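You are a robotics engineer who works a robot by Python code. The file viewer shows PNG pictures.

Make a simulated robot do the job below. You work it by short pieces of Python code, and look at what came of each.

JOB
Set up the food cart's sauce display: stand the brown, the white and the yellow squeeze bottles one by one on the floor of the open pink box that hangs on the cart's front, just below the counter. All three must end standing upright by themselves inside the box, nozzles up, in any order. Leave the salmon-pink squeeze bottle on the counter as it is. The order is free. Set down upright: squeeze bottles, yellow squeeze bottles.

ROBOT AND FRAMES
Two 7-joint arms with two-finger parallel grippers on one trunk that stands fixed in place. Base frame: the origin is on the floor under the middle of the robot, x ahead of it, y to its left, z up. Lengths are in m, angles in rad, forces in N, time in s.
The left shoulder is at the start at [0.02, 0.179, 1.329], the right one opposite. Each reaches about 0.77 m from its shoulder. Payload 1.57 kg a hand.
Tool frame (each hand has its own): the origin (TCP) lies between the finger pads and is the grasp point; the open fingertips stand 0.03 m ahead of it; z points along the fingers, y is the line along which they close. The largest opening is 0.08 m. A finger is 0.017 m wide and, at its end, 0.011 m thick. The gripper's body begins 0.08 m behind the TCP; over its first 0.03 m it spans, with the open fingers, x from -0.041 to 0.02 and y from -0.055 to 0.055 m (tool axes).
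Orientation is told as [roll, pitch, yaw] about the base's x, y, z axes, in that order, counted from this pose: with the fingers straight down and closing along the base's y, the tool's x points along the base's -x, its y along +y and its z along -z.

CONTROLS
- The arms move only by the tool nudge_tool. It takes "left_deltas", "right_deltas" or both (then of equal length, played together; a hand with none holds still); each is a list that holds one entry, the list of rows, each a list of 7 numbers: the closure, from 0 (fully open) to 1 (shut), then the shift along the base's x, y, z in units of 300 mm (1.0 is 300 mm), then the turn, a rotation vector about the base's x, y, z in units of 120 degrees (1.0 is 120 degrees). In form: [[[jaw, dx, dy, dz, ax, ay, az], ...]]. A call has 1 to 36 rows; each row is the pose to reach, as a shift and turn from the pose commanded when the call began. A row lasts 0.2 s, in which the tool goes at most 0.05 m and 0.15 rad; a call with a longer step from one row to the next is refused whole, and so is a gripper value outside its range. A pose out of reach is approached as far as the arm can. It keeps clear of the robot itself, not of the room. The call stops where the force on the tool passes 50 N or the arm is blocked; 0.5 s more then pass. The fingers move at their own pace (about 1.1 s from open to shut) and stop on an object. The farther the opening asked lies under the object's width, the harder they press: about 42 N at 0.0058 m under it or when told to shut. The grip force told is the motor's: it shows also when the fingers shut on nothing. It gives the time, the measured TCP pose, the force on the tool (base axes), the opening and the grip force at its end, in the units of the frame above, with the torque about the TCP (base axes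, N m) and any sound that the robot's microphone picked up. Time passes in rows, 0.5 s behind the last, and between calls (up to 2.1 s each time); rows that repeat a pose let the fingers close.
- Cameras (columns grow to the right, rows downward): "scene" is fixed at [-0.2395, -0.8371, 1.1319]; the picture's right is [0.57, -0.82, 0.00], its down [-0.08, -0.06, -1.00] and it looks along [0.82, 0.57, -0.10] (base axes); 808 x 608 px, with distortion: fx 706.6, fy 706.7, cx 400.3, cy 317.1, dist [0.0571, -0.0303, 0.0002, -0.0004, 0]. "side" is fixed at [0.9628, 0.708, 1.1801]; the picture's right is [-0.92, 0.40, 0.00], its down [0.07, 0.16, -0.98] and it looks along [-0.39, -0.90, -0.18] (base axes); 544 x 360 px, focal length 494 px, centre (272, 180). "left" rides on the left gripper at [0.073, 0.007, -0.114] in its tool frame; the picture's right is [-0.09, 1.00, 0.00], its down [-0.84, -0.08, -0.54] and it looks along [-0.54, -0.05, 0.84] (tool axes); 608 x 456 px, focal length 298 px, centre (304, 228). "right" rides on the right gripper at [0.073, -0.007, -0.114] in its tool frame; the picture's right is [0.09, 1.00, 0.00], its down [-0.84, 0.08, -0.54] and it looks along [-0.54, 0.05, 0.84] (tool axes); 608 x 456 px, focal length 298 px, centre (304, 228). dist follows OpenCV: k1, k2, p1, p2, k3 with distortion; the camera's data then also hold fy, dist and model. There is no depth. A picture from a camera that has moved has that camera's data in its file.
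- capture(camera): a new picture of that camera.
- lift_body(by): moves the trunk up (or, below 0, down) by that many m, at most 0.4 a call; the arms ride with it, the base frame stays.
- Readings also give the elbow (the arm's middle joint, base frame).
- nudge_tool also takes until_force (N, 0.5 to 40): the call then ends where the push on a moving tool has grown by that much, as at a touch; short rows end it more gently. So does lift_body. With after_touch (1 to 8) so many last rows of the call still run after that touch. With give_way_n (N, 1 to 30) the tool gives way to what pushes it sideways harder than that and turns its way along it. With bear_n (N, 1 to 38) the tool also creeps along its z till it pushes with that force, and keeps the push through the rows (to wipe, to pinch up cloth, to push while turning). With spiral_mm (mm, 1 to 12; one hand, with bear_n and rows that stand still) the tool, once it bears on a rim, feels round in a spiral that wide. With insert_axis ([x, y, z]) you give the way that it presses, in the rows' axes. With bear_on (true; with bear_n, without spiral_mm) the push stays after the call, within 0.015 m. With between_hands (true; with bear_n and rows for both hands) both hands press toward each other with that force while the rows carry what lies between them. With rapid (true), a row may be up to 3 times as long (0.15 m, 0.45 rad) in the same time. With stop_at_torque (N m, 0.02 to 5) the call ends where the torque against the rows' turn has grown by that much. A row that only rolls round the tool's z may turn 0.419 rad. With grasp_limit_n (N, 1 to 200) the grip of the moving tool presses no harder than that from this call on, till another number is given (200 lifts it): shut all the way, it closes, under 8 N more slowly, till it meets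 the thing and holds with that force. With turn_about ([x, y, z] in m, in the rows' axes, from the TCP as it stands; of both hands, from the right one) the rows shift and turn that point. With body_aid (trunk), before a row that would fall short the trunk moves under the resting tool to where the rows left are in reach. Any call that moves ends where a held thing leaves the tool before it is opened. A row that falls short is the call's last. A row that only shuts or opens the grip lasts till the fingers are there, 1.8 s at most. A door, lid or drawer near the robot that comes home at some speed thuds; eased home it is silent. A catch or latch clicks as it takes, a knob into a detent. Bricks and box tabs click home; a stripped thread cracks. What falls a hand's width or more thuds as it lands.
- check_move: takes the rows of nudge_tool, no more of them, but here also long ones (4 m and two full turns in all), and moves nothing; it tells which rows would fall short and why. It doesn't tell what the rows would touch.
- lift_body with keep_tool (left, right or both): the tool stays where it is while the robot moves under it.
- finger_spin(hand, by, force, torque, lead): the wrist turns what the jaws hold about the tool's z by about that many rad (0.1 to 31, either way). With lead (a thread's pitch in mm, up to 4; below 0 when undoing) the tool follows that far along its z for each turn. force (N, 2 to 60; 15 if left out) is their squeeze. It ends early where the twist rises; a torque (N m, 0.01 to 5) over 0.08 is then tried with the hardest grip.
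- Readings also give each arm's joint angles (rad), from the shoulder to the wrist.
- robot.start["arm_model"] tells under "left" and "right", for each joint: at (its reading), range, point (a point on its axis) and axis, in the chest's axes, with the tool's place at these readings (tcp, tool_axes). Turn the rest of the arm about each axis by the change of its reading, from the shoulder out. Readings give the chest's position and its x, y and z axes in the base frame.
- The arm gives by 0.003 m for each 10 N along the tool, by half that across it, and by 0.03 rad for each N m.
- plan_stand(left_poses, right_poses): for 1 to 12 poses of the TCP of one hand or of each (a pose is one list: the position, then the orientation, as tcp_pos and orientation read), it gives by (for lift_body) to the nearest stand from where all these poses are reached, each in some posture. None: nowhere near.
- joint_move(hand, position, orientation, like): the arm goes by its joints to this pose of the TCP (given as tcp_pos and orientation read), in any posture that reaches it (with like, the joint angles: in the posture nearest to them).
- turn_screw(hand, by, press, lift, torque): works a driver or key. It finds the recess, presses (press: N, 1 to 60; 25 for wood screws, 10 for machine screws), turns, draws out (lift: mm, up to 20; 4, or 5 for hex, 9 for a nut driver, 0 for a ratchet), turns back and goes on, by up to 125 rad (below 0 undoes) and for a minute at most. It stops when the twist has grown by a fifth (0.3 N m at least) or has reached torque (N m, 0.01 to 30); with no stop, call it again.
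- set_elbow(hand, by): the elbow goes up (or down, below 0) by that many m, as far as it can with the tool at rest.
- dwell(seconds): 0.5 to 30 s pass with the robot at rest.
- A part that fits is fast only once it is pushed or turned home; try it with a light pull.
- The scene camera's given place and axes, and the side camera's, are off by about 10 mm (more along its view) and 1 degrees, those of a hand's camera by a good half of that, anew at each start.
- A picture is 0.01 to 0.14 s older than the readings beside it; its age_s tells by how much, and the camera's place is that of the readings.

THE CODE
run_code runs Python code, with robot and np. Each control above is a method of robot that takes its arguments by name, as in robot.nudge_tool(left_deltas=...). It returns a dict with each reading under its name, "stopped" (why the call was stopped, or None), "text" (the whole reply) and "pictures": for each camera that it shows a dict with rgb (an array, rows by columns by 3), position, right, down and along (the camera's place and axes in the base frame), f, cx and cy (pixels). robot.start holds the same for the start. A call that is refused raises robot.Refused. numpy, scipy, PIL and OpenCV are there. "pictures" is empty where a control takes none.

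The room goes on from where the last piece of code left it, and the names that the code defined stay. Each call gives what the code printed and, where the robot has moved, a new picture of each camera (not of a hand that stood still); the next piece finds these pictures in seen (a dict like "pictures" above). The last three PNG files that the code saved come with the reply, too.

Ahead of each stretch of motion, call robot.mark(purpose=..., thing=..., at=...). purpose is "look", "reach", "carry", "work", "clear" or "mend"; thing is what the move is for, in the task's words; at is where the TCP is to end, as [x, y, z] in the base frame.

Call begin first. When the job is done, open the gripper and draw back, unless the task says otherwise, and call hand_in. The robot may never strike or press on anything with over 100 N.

Request:
begin()

```text
The code runs in /workdir/runs/start0.
t: 0.0
left_tcp_pos: [0.4635, -0.0085, 1.2093]
left_orientation: [0.001, -0.001, -0.001]
left_force: [0.4, -0.4, -0.2]
left_ft_torque: [0.0, 0.02, -0.04]
left_finger_gap: 0.0801
left_grip_force: 0.0
left_joint angles: [1.494, 0.131, -1.1, 1.236, 1.332, -1.976, 1.038]
left_elbow: [0.313, 0.1923, 1.3178]
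right_tcp_pos: [0.2506, -0.3889, 1.262]
right_orientation: [-0.001, 0.0, 0.001]
right_force: [-0.6, 0.0, 0.0]
right_ft_torque: [0.0, 0.01, -0.02]
right_finger_gap: 0.0801
right_grip_force: 0.0
right_joint angles: [0.401, 2.171, -0.302, 2.033, 2.133, -1.47, 0.222]
right_elbow: [-0.0176, -0.4266, 1.4835]
trunk travel left (down, up): [-0.382, 0.188]
chest position: [0.0002, -0.0002, 1.3278]
chest axes: [[1.0, 0.0002, 0.0], [-0.0002, 1.0, 0.0], [0.0, 0.0, 1.0]]
at 0 s; pictures: scene, right, left, side
```

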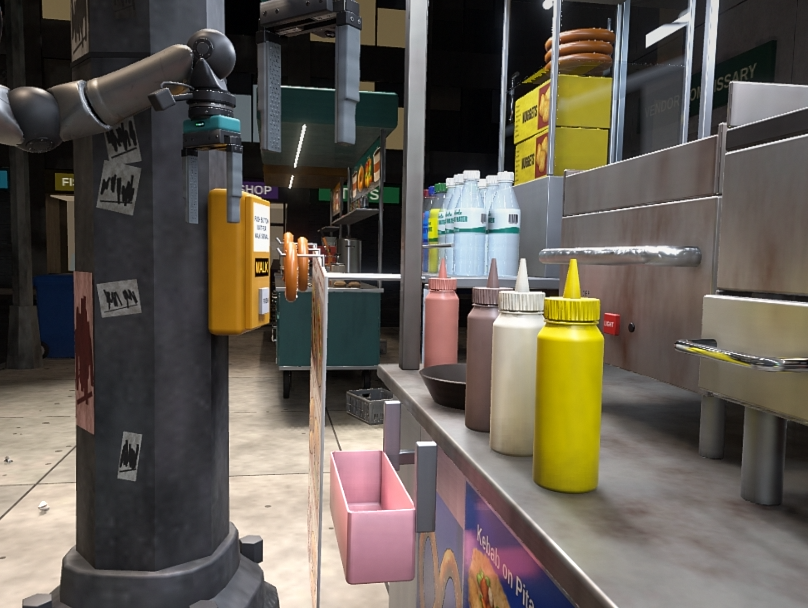

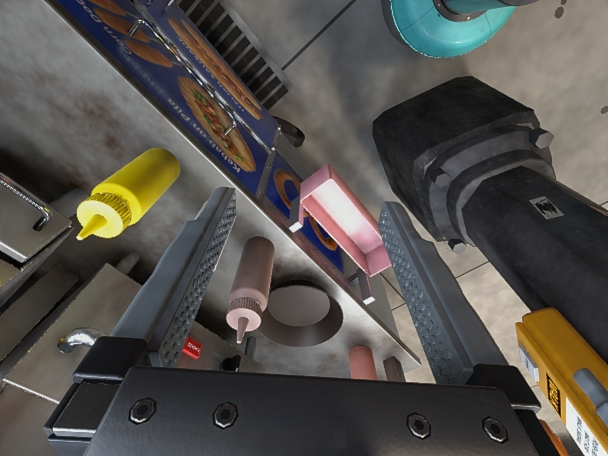

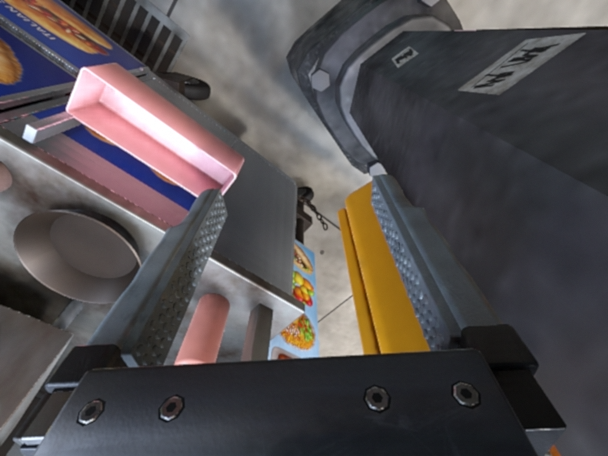

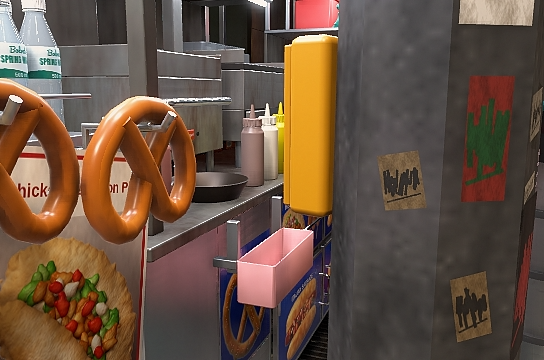

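```python
import pprint
s=robot.start
print(s.keys())
for k,v in s['pictures'].items():
    print(k,{a:(b if a!='rgb' else b.shape) for a,b in v.items()})
pprint.pprint(s['arm_model'])
from PIL import Image
P0=s['pictures']
def crop(p,box,sc,name):
    im=Image.fromarray(np.asarray(p['rgb']).astype(np.uint8)).crop(box)
    im=im.resize((int(im.width*sc),int(im.height*sc)),Image.BICUBIC); im.save(name)
crop(P0['scene'],(400,230,640,510),4,'a.png')
crop(P0['scene'],(300,380,480,608),5,'b.png')
crop(P0['right'],(40,110,420,390),3,'c.png')
```

```text
dict_keys(['stopped', 'text', 't', 'left_tcp_pos', 'left_orientation', 'left_force', 'left_ft_torque', 'left_finger_gap', 'left_grip_force', 'left_joint angles', 'left_elbow', 'right_tcp_pos', 'right_orientation', 'right_force', 'right_ft_torque', 'right_finger_gap', 'right_grip_force', 'right_joint angles', 'right_elbow', 'trunk travel left (down, up)', 'chest position', 'chest axes', 'pictures', 'arm_model'])
scene {'position': array([-0.2395, -0.8371,  1.1319]), 'right': array([ 0.5696, -0.8219,  0.    ]), 'down': array([-0.0809, -0.0561, -0.9951]), 'along': array([ 0.8179,  0.5668, -0.0985]), 'f': 706.6, 'cx': 400.3, 'cy': 317.1, 'fy': 706.7, 'dist': array([ 0.0571, -0.0303,  0.0002, -0.0004,  0.    ]), 'model': 'radial', 'age_s': 0.088, 'rgb': (608, 808, 3)}
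right {'position': array([ 0.1795, -0.3934,  1.377 ]), 'right': array([-0.0922,  0.9957, -0.0014]), 'down': array([0.8362, 0.0782, 0.5429]), 'along': array([ 0.5406,  0.0488, -0.8398]), 'f': 297.7, 'cx': 304.0, 'cy': 228.0, 'age_s': 0.025, 'rgb': (456, 608, 3)}
left {'position': array([ 0.3883, -0.003 ,  1.3227]), 'right': array([0.0906, 0.9959, 0.0014]), 'down': array([ 0.8367, -0.0769,  0.5422]), 'along': array([ 0.54  , -0.048 , -0.8403]), 'f': 297.7, 'cx': 304.0, 'cy': 228.0, 'age_s': 0.043, 'rgb': (456, 608, 3)}
side {'position': array([0.9628, 0.708 , 1.1801]), 'right': array([-0.9171,  0.3987,  0.    ]), 'down': array([ 0.07  ,  0.1611, -0.9845]), 'along': array([-0.3925, -0.9028, -0.1756]), 'f': 494.5, 'cx': 272.0, 'cy': 180.0, 'age_s': 0.062, 'rgb': (360, 544, 3)}
{'left': {'at': [1.49418,
                 0.13003,
                 -1.09991,
                 1.23622,
                 1.33221,
                 -1.97589,
                 1.03917],
          'axis': [[0.0, -1.0, 0.0],
                   [0.0766, 0.0, 0.9971],
                   [-0.9886, -0.1297, 0.0759],
                   [-0.0096, -0.4499, -0.8931],
                   [-0.4663, 0.7921, -0.394],
                   [-0.8618, -0.5072, 0.0002],
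                   [0.0002, 0.0, 1.0]],
          'point': [[0.02, 0.1132, 0.0],
                    [0.02, 0.1792, 0.0],
                    [0.1064, 0.1905, -0.0066],
                    [0.3121, 0.192, -0.0095],
                    [0.3773, 0.1355, 0.0182],
                    [0.4625, -0.0093, 0.0902],
                    [0.4625, -0.0093, 0.0352]],
          'range': [[-1.15192, 2.96706],
                    [-0.40143, 2.56563],
                    [-2.56563, 2.56563],
                    [0.03491, 2.51327],
                    [-2.86234, 2.86234],
                    [-2.00713, 2.00713],
                    [-3.00197, 3.00197]],
          'slides': [False, False, False, False, False, False, False],
          'tcp': [0.4625, -0.0093, -0.1198],
          'tool_axes': [[-1.0, -0.0004, 0.0002],
                        [-0.0004, 1.0, 0.0],
                        [-0.0002, 0.0, -1.0]]},
 'right': {'at': [0.4016,
                  2.17154,
                  -0.30229,
                  2.03401,
                  2.13349,
                  -1.46939,
                  0.22096],
           'axis': [[0.0, -1.0, 0.0],
                    [-0.9204, 0.0, -0.3909],
                    [-0.221, -0.8249, 0.5202],
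                    [-0.0338, 0.5396, 0.8413],
                    [0.9707, 0.2181, -0.1009],
                    [0.2192, -0.9757, 0.0005],
                    [0.0005, -0.0004, -1.0]],
           'point': [[0.02, -0.1132, 0.0],
                     [0.02, -0.1792, 0.0],
                     [0.0007, -0.2513, 0.0454],
                     [-0.0168, -0.4242, 0.1557],
                     [0.0735, -0.4285, 0.162],
                     [0.2509, -0.3886, 0.1436],
                     [0.2509, -0.3886, 0.0886]],
           'range': [[-1.15192, 2.96706],
                     [-0.40143, 2.56563],
                     [-2.56563, 2.56563],
                     [0.03491, 2.51327],
                     [-2.86234, 2.86234],
                     [-2.00713, 2.00713],
                     [-3.00197, 3.00197]],
           'slides': [False, False, False, False, False, False, False],
           'tcp': [0.251, -0.3887, -0.0664],
           'tool_axes': [[-1.0, -0.0001, -0.0005],
                         [-0.0001, 1.0, -0.0004],
                         [0.0005, -0.0004, -1.0]]}}
at 0 s; pictures: a.png, b.png, c.png
```

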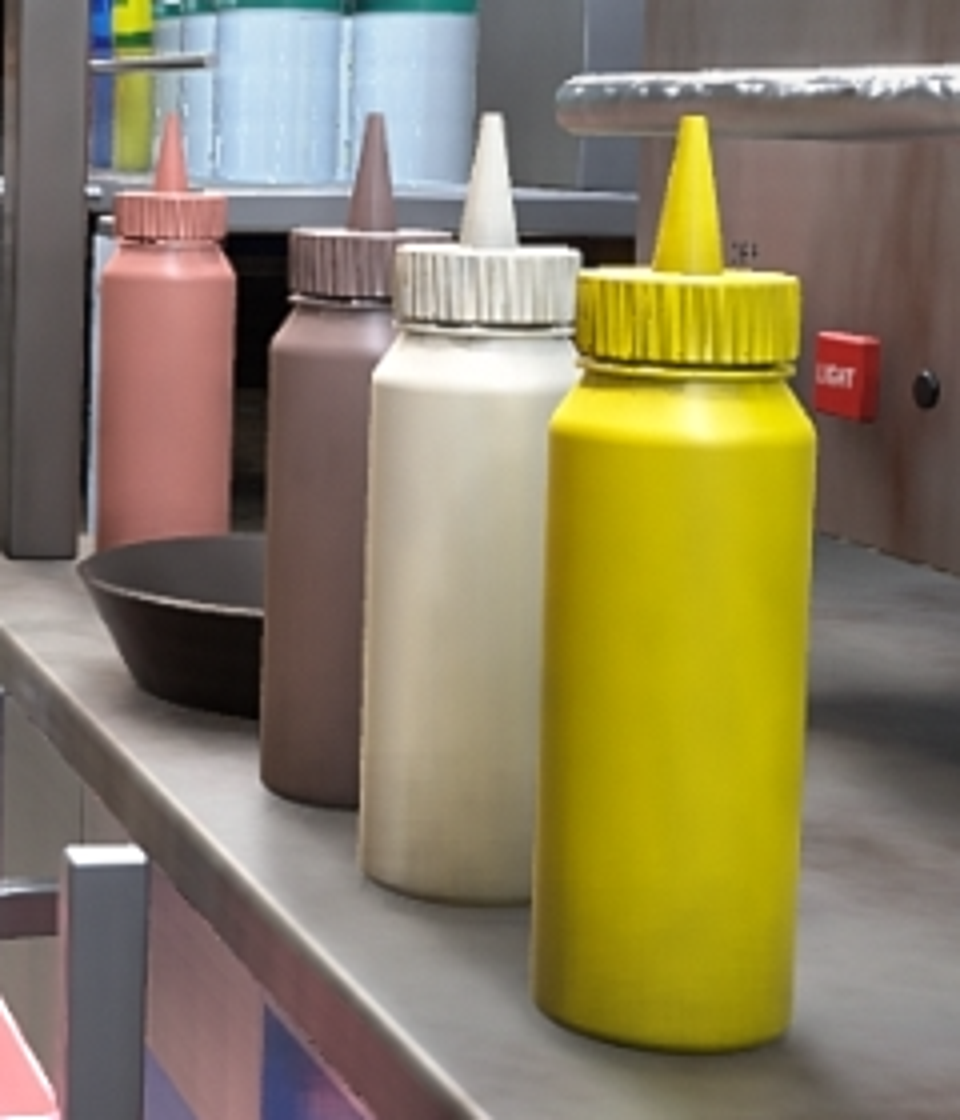

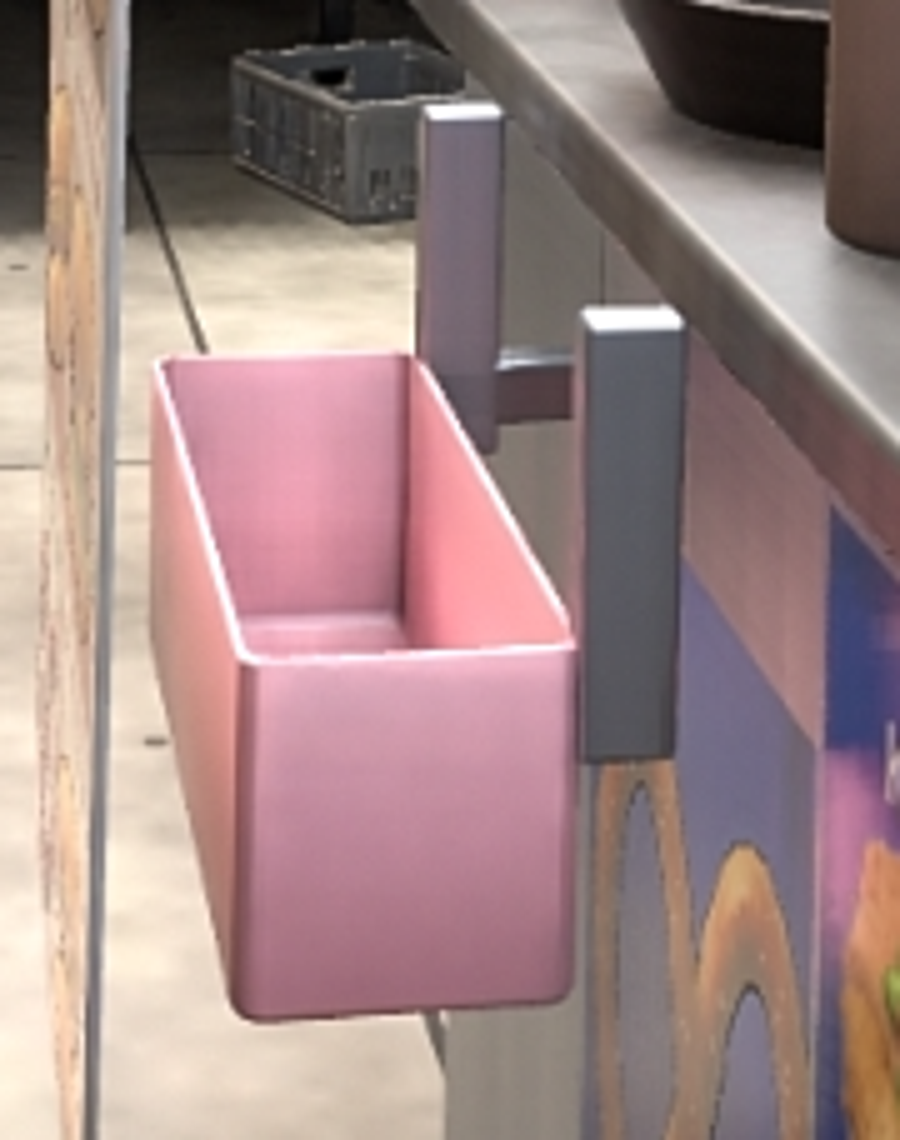

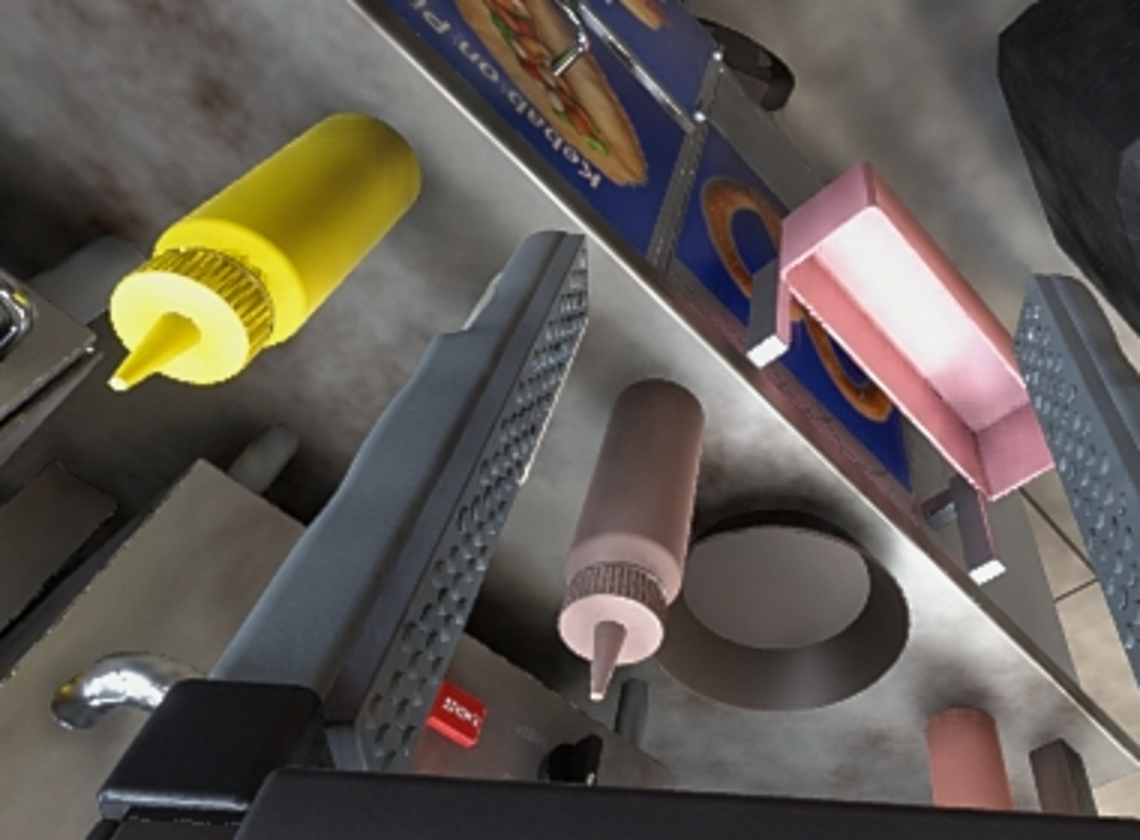

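```python
crop(P0['side'],(190,90,340,320),5,'a.png')
crop(P0['left'],(0,40,270,230),4,'b.png')
crop(P0['right'],(280,150,400,315),7,'c.png')
```

```text
at 0 s; pictures: a.png, b.png, c.png
```

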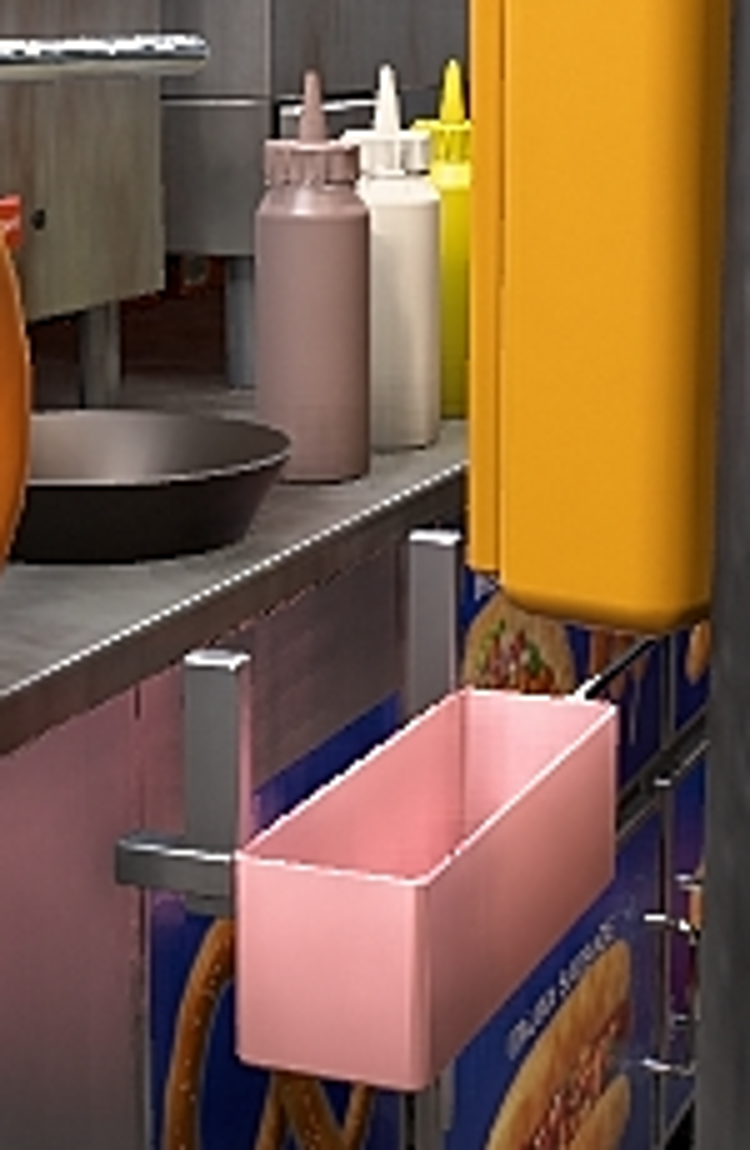

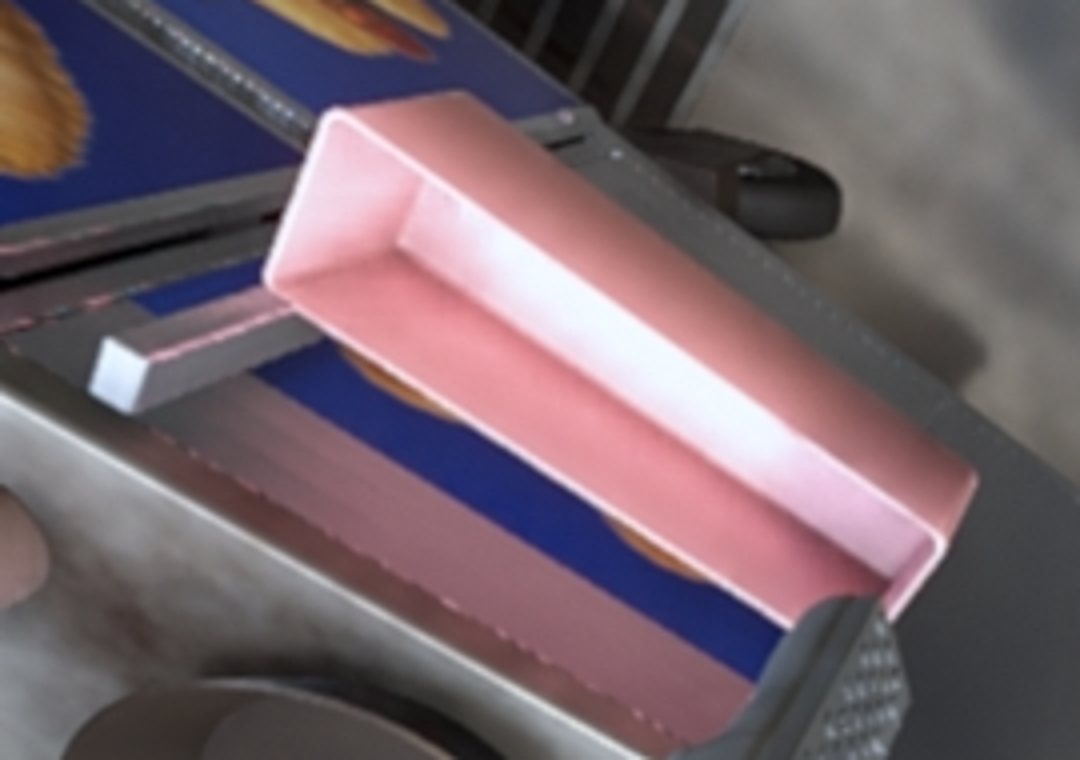

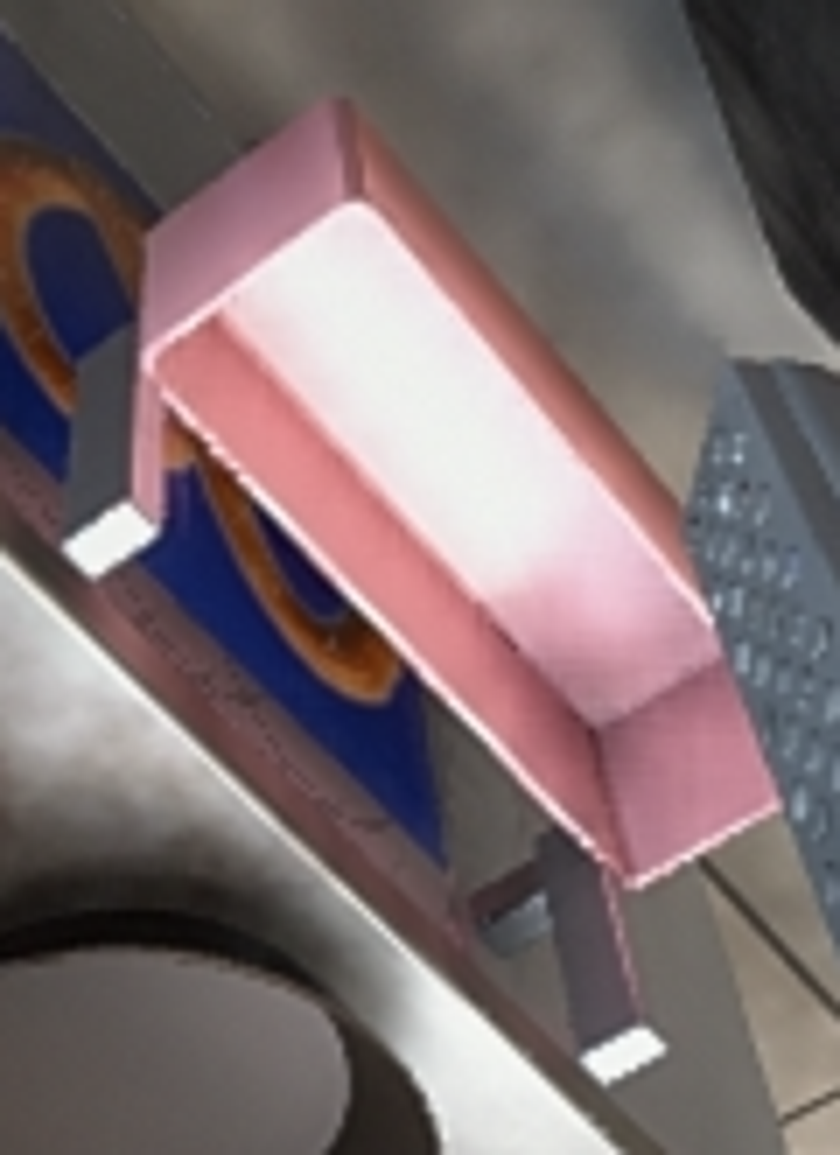

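```python
import cv2
from scipy.spatial.transform import Rotation as Rot
from scipy.optimize import least_squares
def camR(p): return np.array([p['right'],p['down'],p['along']],float)
def proj(p,X,d=None):
    R=camR(p); c=np.array(p['position'],float)
    if d is not None:
        c=c+R.T@d[:3]; R=Rot.from_rotvec(d[3:]).as_matrix()@R
    Y=(np.atleast_2d(X)-c)@R.T
    x=Y[:,0]/Y[:,2]; y=Y[:,1]/Y[:,2]
    if 'dist' in p:
        k1,k2,p1,p2,k3=p['dist']; r2=x*x+y*y; f=1+k1*r2+k2*r2*r2
        x,y=x*f+2*p1*x*y+p2*(r2+2*x*x), y*f+p1*(r2+2*y*y)+2*p2*x*y
    return np.stack([p['f']*x+p['cx'],p.get('fy',p['f'])*y+p['cy']],1)
def ray(p,uv,d=None):
    R=camR(p); c=np.array(p['position'],float)
    if d is not None:
        c=c+R.T@d[:3]; R=Rot.from_rotvec(d[3:]).as_matrix()@R
    if 'dist' in p:
        K=np.array([[p['f'],0,p['cx']],[0,p['fy'],p['cy']],[0,0,1]])
        x,y=cv2.undistortPoints(np.array([[uv]],float),K,np.array(p['dist']))[0,0]
    else: x,y=(uv[0]-p['cx'])/p['f'],(uv[1]-p['cy'])/p['f']
    v=R.T@np.array([x,y,1.]); return c,v/np.linalg.norm(v)
def onz(p,uv,z,d=None):
    c,v=ray(p,uv,d); return c+v*(z-c[2])/v[2]
def C(o,sc,pts): return {k:(o[0]+u/sc,o[1]+v/sc) for k,(u,v) in pts.items()}
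obs={'scene':{**C((300,380),5,dict(A=(243,660),B=(574,645),C=(417,356),D=(157,358),Ab=(240,1022),Bb=(570,1002),pn=(633,318),pf=(462,111))),
              **C((400,230),4,dict(br=(375,114),wh=(491,113),ye=(693,116)))},
 'side':C((190,90),5,dict(D=(424,882),C=(238,856),B=(464,690),A=(617,704),Db=(422,1092),pf=(217,657),pn=(435,536),br=(312,70),wh=(387,65),ye=(453,60))),
 'left':C((0,40),4,dict(A=(333,108),B=(265,283),D=(945,542),Ab=(465,90),Db=(977,475),pn=(118,375))),
 'right':{**C((280,150),7,dict(A=(358,200),B=(143,362),C=(630,888),Ab=(342,95),Bb=(146,238),pn=(108,540),pf=(624,1054))),**C((40,110),3,dict(ye=(117,384),br=(597,697)))}}
names=sorted({k for o in obs.values() for k in o}); cams=list(obs)
def tri(rays):
    A=np.zeros((3,3));b=np.zeros(3)
    for c,v in rays:
        M=np.eye(3)-np.outer(v,v);A+=M;b+=M@c
    return np.linalg.solve(A,b)
X0={n:tri([ray(P0[c],obs[c][n]) for c in cams if n in obs[c]]) for n in names}
sig={'scene':[.007,.007,.012,.012,.012,.012],'side':[.007,.007,.012,.012,.012,.012],'left':[.004]*3+[.007]*3,'right':[.004]*3+[.007]*3}
def res(x):
    r=[]
    X=dict(zip(names,x[24:].reshape(-1,3)))
    for i,c in enumerate(cams):
        d=x[6*i:6*i+6]; r+=list(d/np.array(sig[c]))
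        for n,uv in obs[c].items(): r+=list((proj(P0[c],X[n],d)[0]-uv)/0.6)
    return np.array(r)
sol=least_squares(res,np.r_[np.zeros(24),np.array([X0[n] for n in names]).ravel()])
D={c:sol.x[6*i:6*i+6] for i,c in enumerate(cams)}
X=dict(zip(names,sol.x[24:].reshape(-1,3)))
np.set_printoptions(precision=4,suppress=True,linewidth=150)
print(sol.cost,D)
for n in names: print(n,X0[n],X[n])
for a,b in ['AB','CD','AD','BC']: 
    v=X[b]-X[a];print(a,b,np.linalg.norm(v),np.degrees(np.arctan2(v[1],v[0])))
```

```text
6.813717884354583 {'scene': array([ 0.0007,  0.0006,  0.0037, -0.0176,  0.002 ,  0.0136]), 'side': array([-0.0018,  0.0028,  0.0109,  0.0091, -0.0037,  0.004 ]), 'left': array([ 0.0021,  0.002 ,  0.0001,  0.0028, -0.0045,  0.0024]), 'right': array([-0.0005, -0.0019, -0.0016, -0.0096,  0.0021,  0.0004])}
A [ 0.3998 -0.3242  0.8339] [ 0.4016 -0.3216  0.8328]
Ab [ 0.4025 -0.3211  0.7365] [ 0.4025 -0.3204  0.7447]
B [ 0.4562 -0.3802  0.8327] [ 0.4577 -0.3777  0.8323]
Bb [ 0.4741 -0.3702  0.7189] [ 0.4575 -0.3781  0.7449]
C [ 0.6448 -0.1955  0.8308] [ 0.6438 -0.1939  0.832 ]
D [ 0.5816 -0.1442  0.8284] [ 0.5873 -0.1359  0.8333]
Db [ 0.5848 -0.1411  0.7515] [ 0.5879 -0.1362  0.746 ]
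br [ 0.5149 -0.4475  1.135 ] [ 0.5109 -0.4481  1.1338]
pf [ 0.6469 -0.2108  0.9098] [ 0.6455 -0.2094  0.9108]
pn [ 0.47   -0.3866  0.9107] [ 0.4714 -0.3842  0.9099]
wh [ 0.4409 -0.5216  1.1355] [ 0.4405 -0.5182  1.1341]
ye [ 0.3673 -0.6018  1.1358] [ 0.3635 -0.6025  1.1334]
A B 0.07938790815781067 -45.03153195501032
C D 0.0809334607954677 134.24837140290603
A D 0.2625954337025709 44.988200157352466
B C 0.26158210579588353 44.653087206154915
at 0 s; pictures: none, as the robot has not moved
```

```python
U=np.array([1,1,0])/2**.5; W=np.array([1,-1,0])/2**.5; Z=np.array([0,0,1.])
def uw(p): return np.array([p@U,p@W,p[2]])
for n in names: print(n,uw(X[n]))
def onplane(p,uv,pt,nrm,d=None):
    c,v=ray(p,uv,d); return c+v*((pt-c)@nrm)/(v@nrm)
ps=P0['scene']; ds=D['scene']
def prof(n,pts):
    nr=X[n]-ps['position']; nr[2]=0; nr/=np.linalg.norm(nr); rt=np.cross(nr,Z)
    for k,uv in C((400,230),4,pts).items():
        q=onplane(ps,uv,X[n],nr,ds); print(n,k,round((q-X[n])@rt,4),round(q[2],4))
prof('ye',dict(nb_l=(652,272),nb_r=(724,272),ct_l=(579,274),ct_r=(801,277),cb_l=(577,358),cb_r=(799,360),sh_l=(549,428),sh_r=(817,430),b_l=(532,1000),b_r=(793,1015)))
prof('wh',dict(ct_l=(396,250),ct_r=(582,252),cb_l=(395,320),sh_l=(371,380),b_l=(360,868)))
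prof('br',dict(ct_l=(290,233),cb_l=(289,294),sh_l=(269,347),b_l=(260,778)))
# counter edge
for z in (0.92,0.925,0.93):
    print(z,'bottle front bottom',uw(onz(ps,(400+662/4,230+1051/4),z,ds)), np.linalg.norm((onz(ps,(400+662/4,230+1051/4),z,ds)-X['ye'])[:2]))
    print([uw(onz(P0['right'],uv,z,D['right'])) for uv in [(40+352/3,110),(40+750/3,110+370/3),(40+1130/3,110+745/3)]])
    print([uw(onz(P0['left'],uv,z,D['left'])) for uv in [(0,40+390/4),(640/4,40+757/4)]])
crop(P0['scene'],(380,0,808,420),2.5,'a.png')
crop(P0['scene'],(0,0,420,420),2.5,'b.png')
crop(P0['side'],(0,0,544,360),2,'c.png')
```

```text
A [0.0566 0.5113 0.8328]
Ab [0.0581 0.5112 0.7447]
B [0.0566 0.5907 0.8323]
Bb [0.0561 0.5908 0.7449]
C [0.3181 0.5923 0.832 ]
D [0.3192 0.5114 0.8333]
Db [0.3194 0.512  0.746 ]
br [0.0444 0.6781 1.1338]
pf [0.3084 0.6045 0.9108]
pn [0.0617 0.605  0.9099]
wh [-0.0549  0.678   1.1341]
ye [-0.169   0.6831  1.1334]
ye nb_l -0.0076 1.0989
ye nb_r 0.0078 1.0993
ye ct_l -0.0233 1.0981
ye ct_r 0.024 1.0986
ye cb_l -0.0232 1.0793
ye cb_r 0.0242 1.0804
ye sh_l -0.0289 1.0633
ye sh_r 0.0285 1.0652
ye b_l -0.0293 0.9325
ye b_r 0.0276 0.9344
wh ct_l -0.0234 1.098
wh ct_r 0.0241 1.0985
wh cb_l -0.0232 1.0796
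wh sh_l -0.0291 1.0636
wh b_l -0.0291 0.9331
br ct_l -0.0239 1.0983
br cb_l -0.0238 1.0802
br sh_l -0.0293 1.0643
br b_l -0.0294 0.9343
0.92 bottle front bottom [-0.159   0.6871  0.92  ] 0.01079823305054594
[array([-0.2245,  0.6246,  0.92  ]), array([0.0604, 0.6175, 0.92  ]), array([0.5458, 0.62  , 0.92  ])]
[array([0.038 , 0.6275, 0.92  ]), array([0.2679, 0.6275, 0.92  ])]
0.925 bottle front bottom [-0.1732  0.6808  0.925 ] 0.004727269009833998
[array([-0.2238,  0.6222,  0.925 ]), array([0.0581, 0.6151, 0.925 ]), array([0.5382, 0.6177, 0.925 ])]
[array([0.0409, 0.6232, 0.925 ]), array([0.268 , 0.6232, 0.925 ])]
0.93 bottle front bottom [-0.1874  0.6746  0.93  ] 0.02022450352557699
[array([-0.223 ,  0.6198,  0.93  ]), array([0.0557, 0.6128, 0.93  ]), array([0.5305, 0.6153, 0.93  ])]
[array([0.0439, 0.6188, 0.93  ]), array([0.2681, 0.6189, 0.93  ])]
at 0 s; pictures: a.png, b.png, c.png
```

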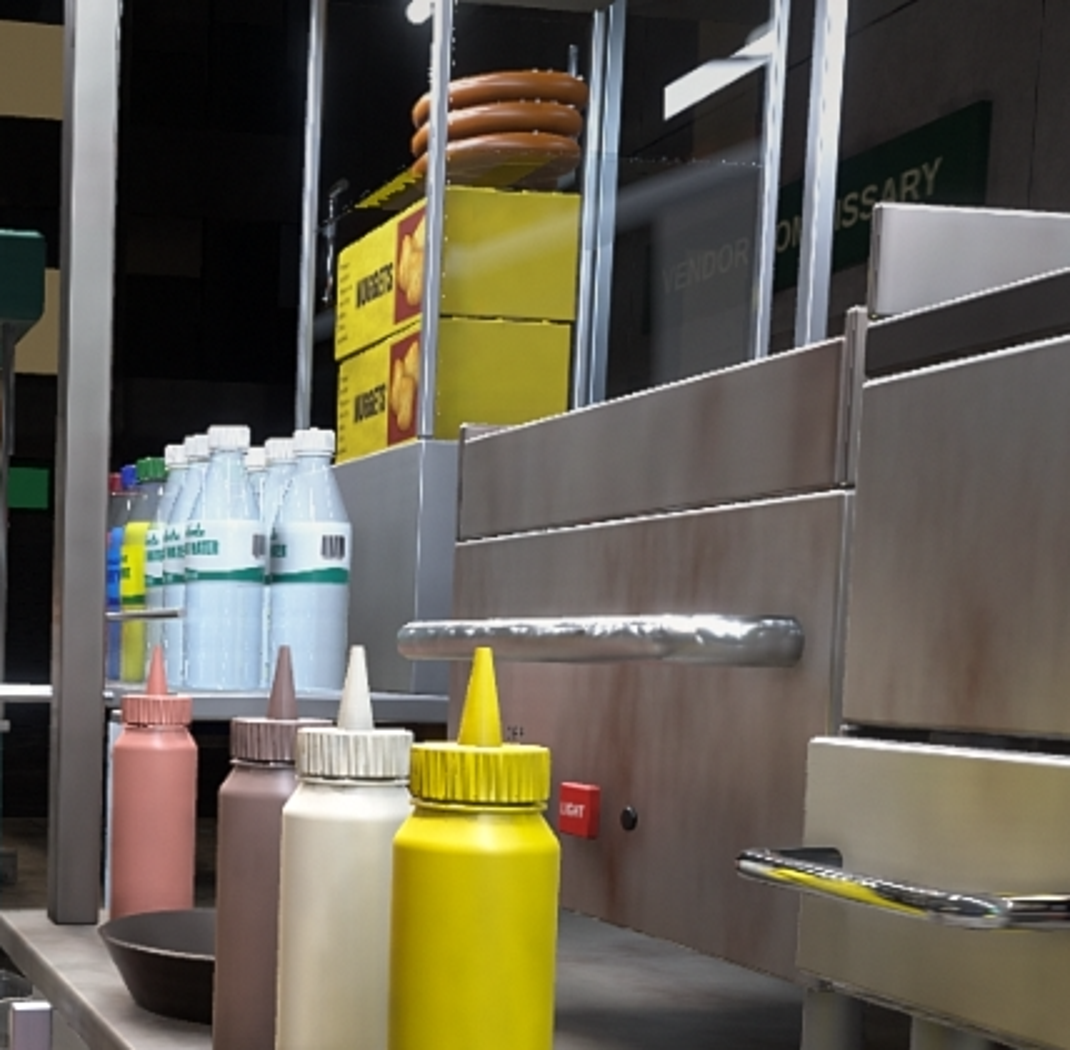

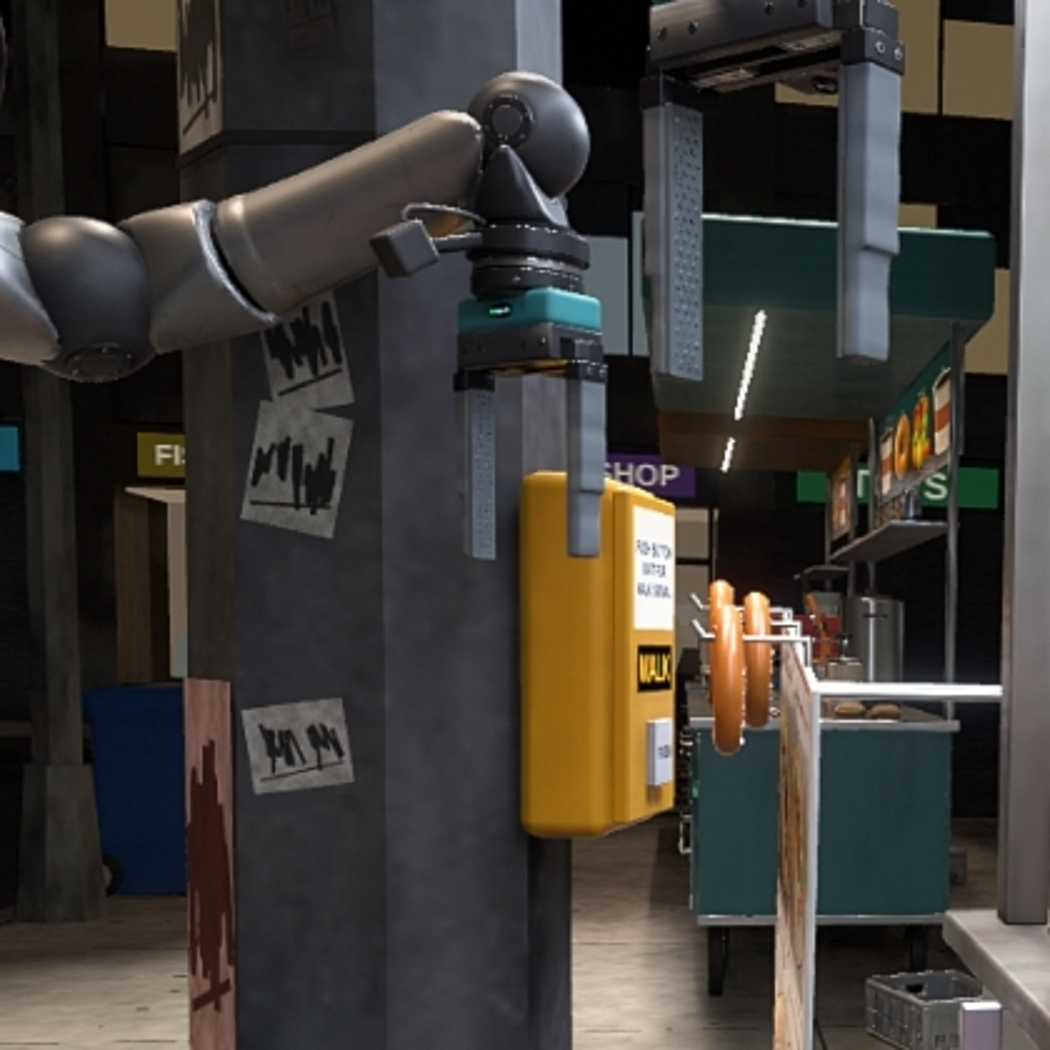

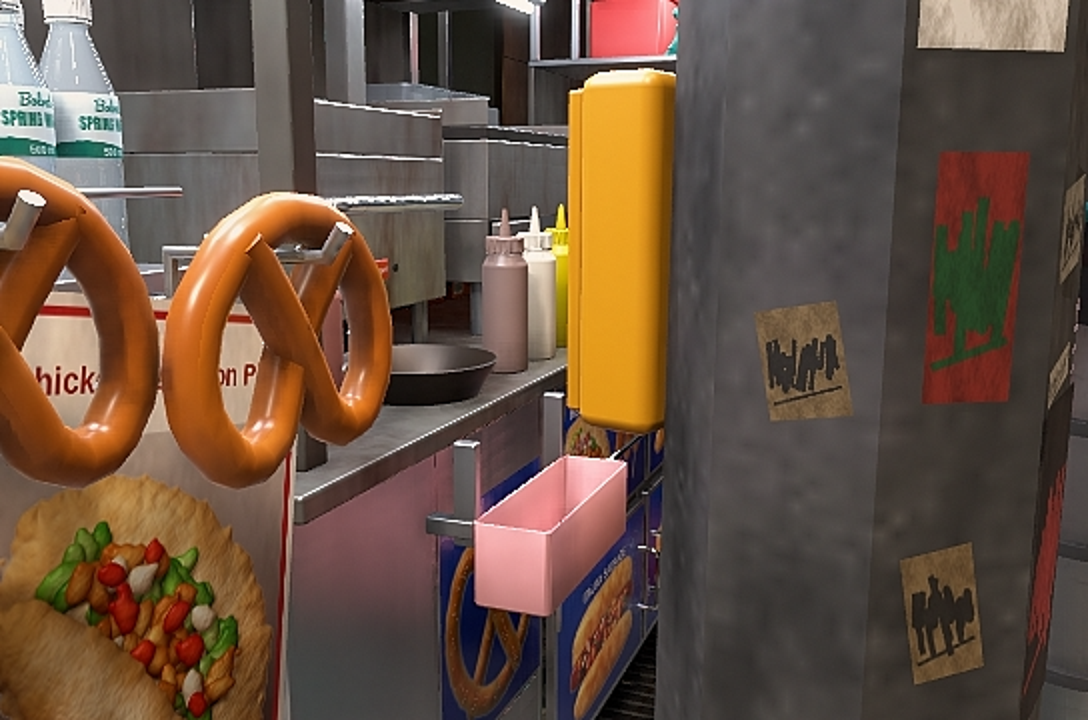

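```python
R0=np.diag([-1.,1,-1])
def P(u,w,z): return u*U+w*W+z*Z
def ori(yaw,tilt=30): return Rot.from_euler('xyz',[0,-np.radians(90-tilt),np.radians(yaw)])
last=robot.start
def cur(): return np.array(last['right_tcp_pos'],float),Rot.from_euler('xyz',last['right_orientation'])
def jaw(g): return float(np.clip(1-g/0.08,0,1))
def mkrows(poses,base=None):
    p0,r0=base or cur()
    return [[float(j),*map(float,(p-p0)/0.3),*map(float,(r*r0.inv()).as_rotvec()/np.radians(120))] for p,r,j in poses]
seq=[]
for b,us,yw in (('br',0.268,-25),('wh',0.188,-40),('ye',0.108,-48)):
    u,w,_=uw(X[b])
    seq+=[(P(u,w-0.08,1.12),ori(-45),0),(P(u,w,1.09),ori(-45),0),(P(u,w,1.12),ori(-45),0),(P(us,0.5515,1.11),ori(yw),0),(P(us,0.5515,0.9),ori(yw),0),(P(us,0.49,0.96),ori(yw),0)]
r=robot.check_move(right_deltas=[mkrows(seq)]); print(r)
# obstacles
print('walk box corner',uw(tri([ray(P0['scene'],(612/2.5,835/2.5),D['scene']),ray(P0['left'],(345,200),D['left'])])))
print('pan', [uw(onz(P0['right'],uv,0.967,D['right'])) for uv in [(40+908/3,110+610/3),(40+790/3,110+512/3),(40+870/3,110+540/3),(40+770/3,110+710/3),(40+690/3,110+540/3)]])
```

```text
{'stopped': None, 'text': 'every row is in reach', 'every row is in reach': '', 'pictures': {}}
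walk box corner [0.4217 0.3746 1.0052]
pan [array([0.2489, 0.6404, 0.967 ]), array([0.1324, 0.6452, 0.967 ]), array([0.1822, 0.6216, 0.967 ]), array([0.2705, 0.7794, 0.967 ]), array([0.1104, 0.7085, 0.967 ])]
at 0 s; pictures: scene, side
```

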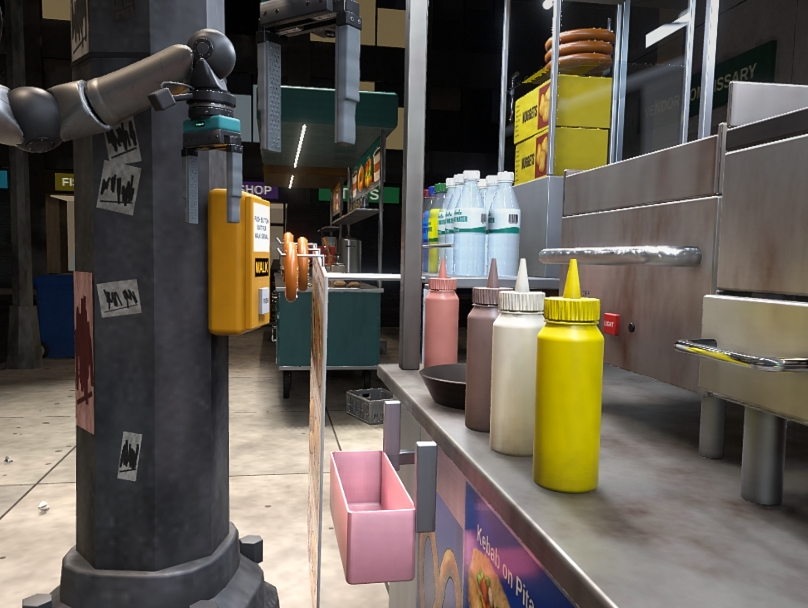

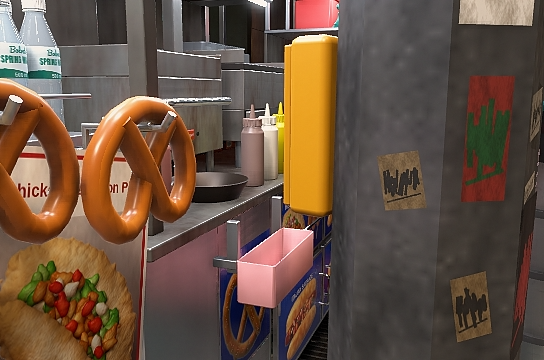

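```python
from scipy.spatial.transform import Slerp
from scipy.ndimage import gaussian_filter1d
cmd=None
def base():
    return cmd if cmd is not None else cur()
def path(wps,j0,v=0.04,wv=0.125,blend=0.012,ramp=2.5):
    """wps: (pos,rot,jaw) ; rounded polyline with eased ends -> list of poses"""
    p0,r0=base(); K=[(p0,r0,j0)]+list(wps)
    L=[max(np.linalg.norm(b[0]-a[0]),(b[1]*a[1].inv()).magnitude()*v/wv,1e-4) for a,b in zip(K,K[1:])]
    S=np.r_[0,np.cumsum(L)]; N=int(S[-1]/0.0005)+2; s=np.linspace(0,S[-1],N)
    pos=np.stack([np.interp(s,S,[k[0][i] for k in K]) for i in range(3)],1)
    if len(K)>2 and blend>0:
        m=N-1; ext=np.r_[2*pos[0]-pos[m:0:-1],pos,2*pos[-1]-pos[-2::-1]]
        pos=gaussian_filter1d(ext,blend/(s[1]-s[0]),axis=0)[m:m+N]
    sl=Slerp(S,Rot.concatenate([k[1] for k in K]))
    n=int(np.ceil(S[-1]/v+ramp)); t=np.linspace(0,n,n*50+1); rp=min(ramp,n/2)
    vel=np.clip(np.minimum(t,n-t)/rp,0,1); q=np.r_[0,np.cumsum((vel[1:]+vel[:-1])/2)]; q=np.clip(q/q[-1]*S[-1],0,S[-1])[50::50]
    return [(np.array([np.interp(a,s,pos[:,i]) for i in range(3)]),sl(a),np.interp(a,S,[k[2] for k in K])) for a in q]
def show(r):
    print('stopped',r['stopped'],'t',r['t'],'uwz',uw(np.array(r['right_tcp_pos'])),'ori',np.degrees(r['right_orientation']),'F',r['right_force'],'T',r['right_ft_torque'],'gap',r['right_finger_gap'],'grip',r['right_grip_force'])
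    print('  q',r['right_joint angles'],'elbow',r['right_elbow'],'chest',r.get('chest position'),'left',r.get('left_tcp_pos'))
    print('  ',{k:v for k,v in r.items() if not k.startswith(('left_','right_','chest','trunk')) and k not in('text','pictures','t','stopped')})
def go(poses,**kw):
    global last,cmd
    r=robot.nudge_tool(right_deltas=[mkrows(poses,base())],**kw); last=r
    cmd=None if r['stopped'] else (poses[-1][0],poses[-1][1])
    show(r); return r
def chk(poses): 
    t=robot.check_move(right_deltas=[mkrows(poses,base())])['text']; print(len(poses),t); return t.startswith('every')
u,w,_=uw(X['br'])
pre=P(u,w-0.08,1.10)
ps_=path([(pre,ori(-45),0)],0)
if chk(ps_):
    robot.mark(purpose='reach',thing='brown squeeze bottle',at=list(map(float,pre)))
    go(ps_)
```

```text
13 every row is in reach
stopped None t 3.1 uwz [0.0459 0.598  1.1002] ori [ -0.0573 -59.9887 -44.8053] F [0.2, 0.2, 0.1] T [0.0, 0.02, 0.0] gap 0.0801 grip 0.2
  q [-1.07, 2.227, 0.426, 2.051, 0.454, -1.332, 2.34] elbow [0.1955, -0.4032, 1.3951] chest [0.0001, 0.0006, 1.3287] left [0.4636, -0.0083, 1.2093]
   {"right joints allow a turn about the tool's z of": [0.698, -5.585]}
at 3 s; pictures: scene, right, side
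```

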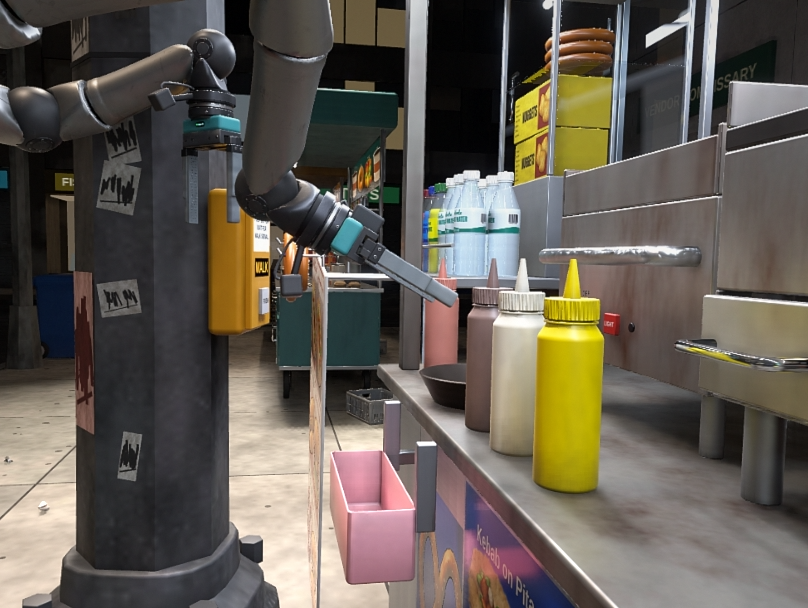

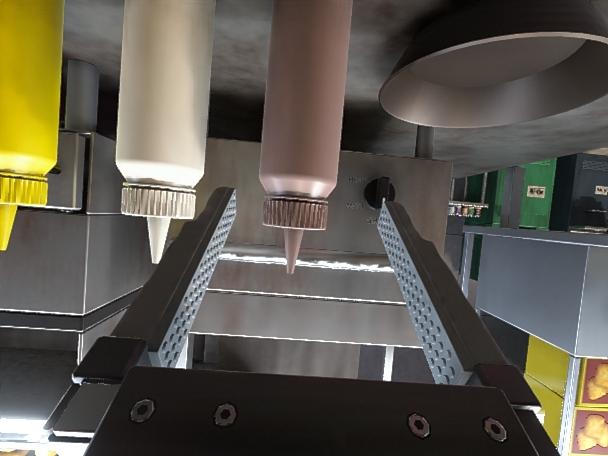

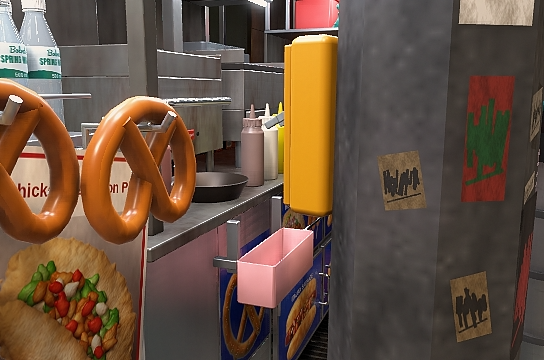

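```python
P1=dict(seen); r1=last
from PIL import ImageDraw
def toolT(r,h='right'):
    return np.array(r[h+'_tcp_pos']),Rot.from_euler('xyz',r[h+'_orientation']).as_matrix()@R0
def over(p,d,box,sc,name,pts):
    im=Image.fromarray(np.asarray(p['rgb']).astype(np.uint8)).crop(box)
    im=im.resize((int(im.width*sc),int(im.height*sc)),Image.BICUBIC); dr=ImageDraw.Draw(im)
    if len(pts):
        for a,b in (proj(p,np.array(pts),d)-box[:2])*sc: dr.ellipse([a-1.5,b-1.5,a+1.5,b+1.5],fill=(0,255,0))
    im.save(name)
def bottlepts(tip):
    o=[tip]
    for dz,rr in ((-0.0355,0.0237),(-0.054,0.0237),(-0.07,0.029),(-0.202,0.029)):
        o+=[tip+[rr*np.cos(a),rr*np.sin(a),dz] for a in np.linspace(0,2*np.pi,24,endpoint=False)]
    return o
def fingerpts(r,h='right'):
    p,R=toolT(r,h); g=r[h+'_finger_gap']/2
    return [p+R@[x,sy*(g+t),0.03] for x in(-.0085,.0085) for sy in(-1,1) for t in(0,0.011)]
pts=sum([bottlepts(X[b]) for b in('br','wh','ye')],[])+fingerpts(r1)
over(P1['right'],D['right'],(0,140,420,300),3,'a.png',pts)
over(P1['scene'],D['scene'],(400,240,620,350),6,'b.png',pts)
over(P0['scene'],D['scene'],(170,110,380,240),6,'c.png',fingerpts(robot.start)+fingerpts(robot.start,'left'))
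```

```text
at 3 s; pictures: a.png, b.png, c.png
```

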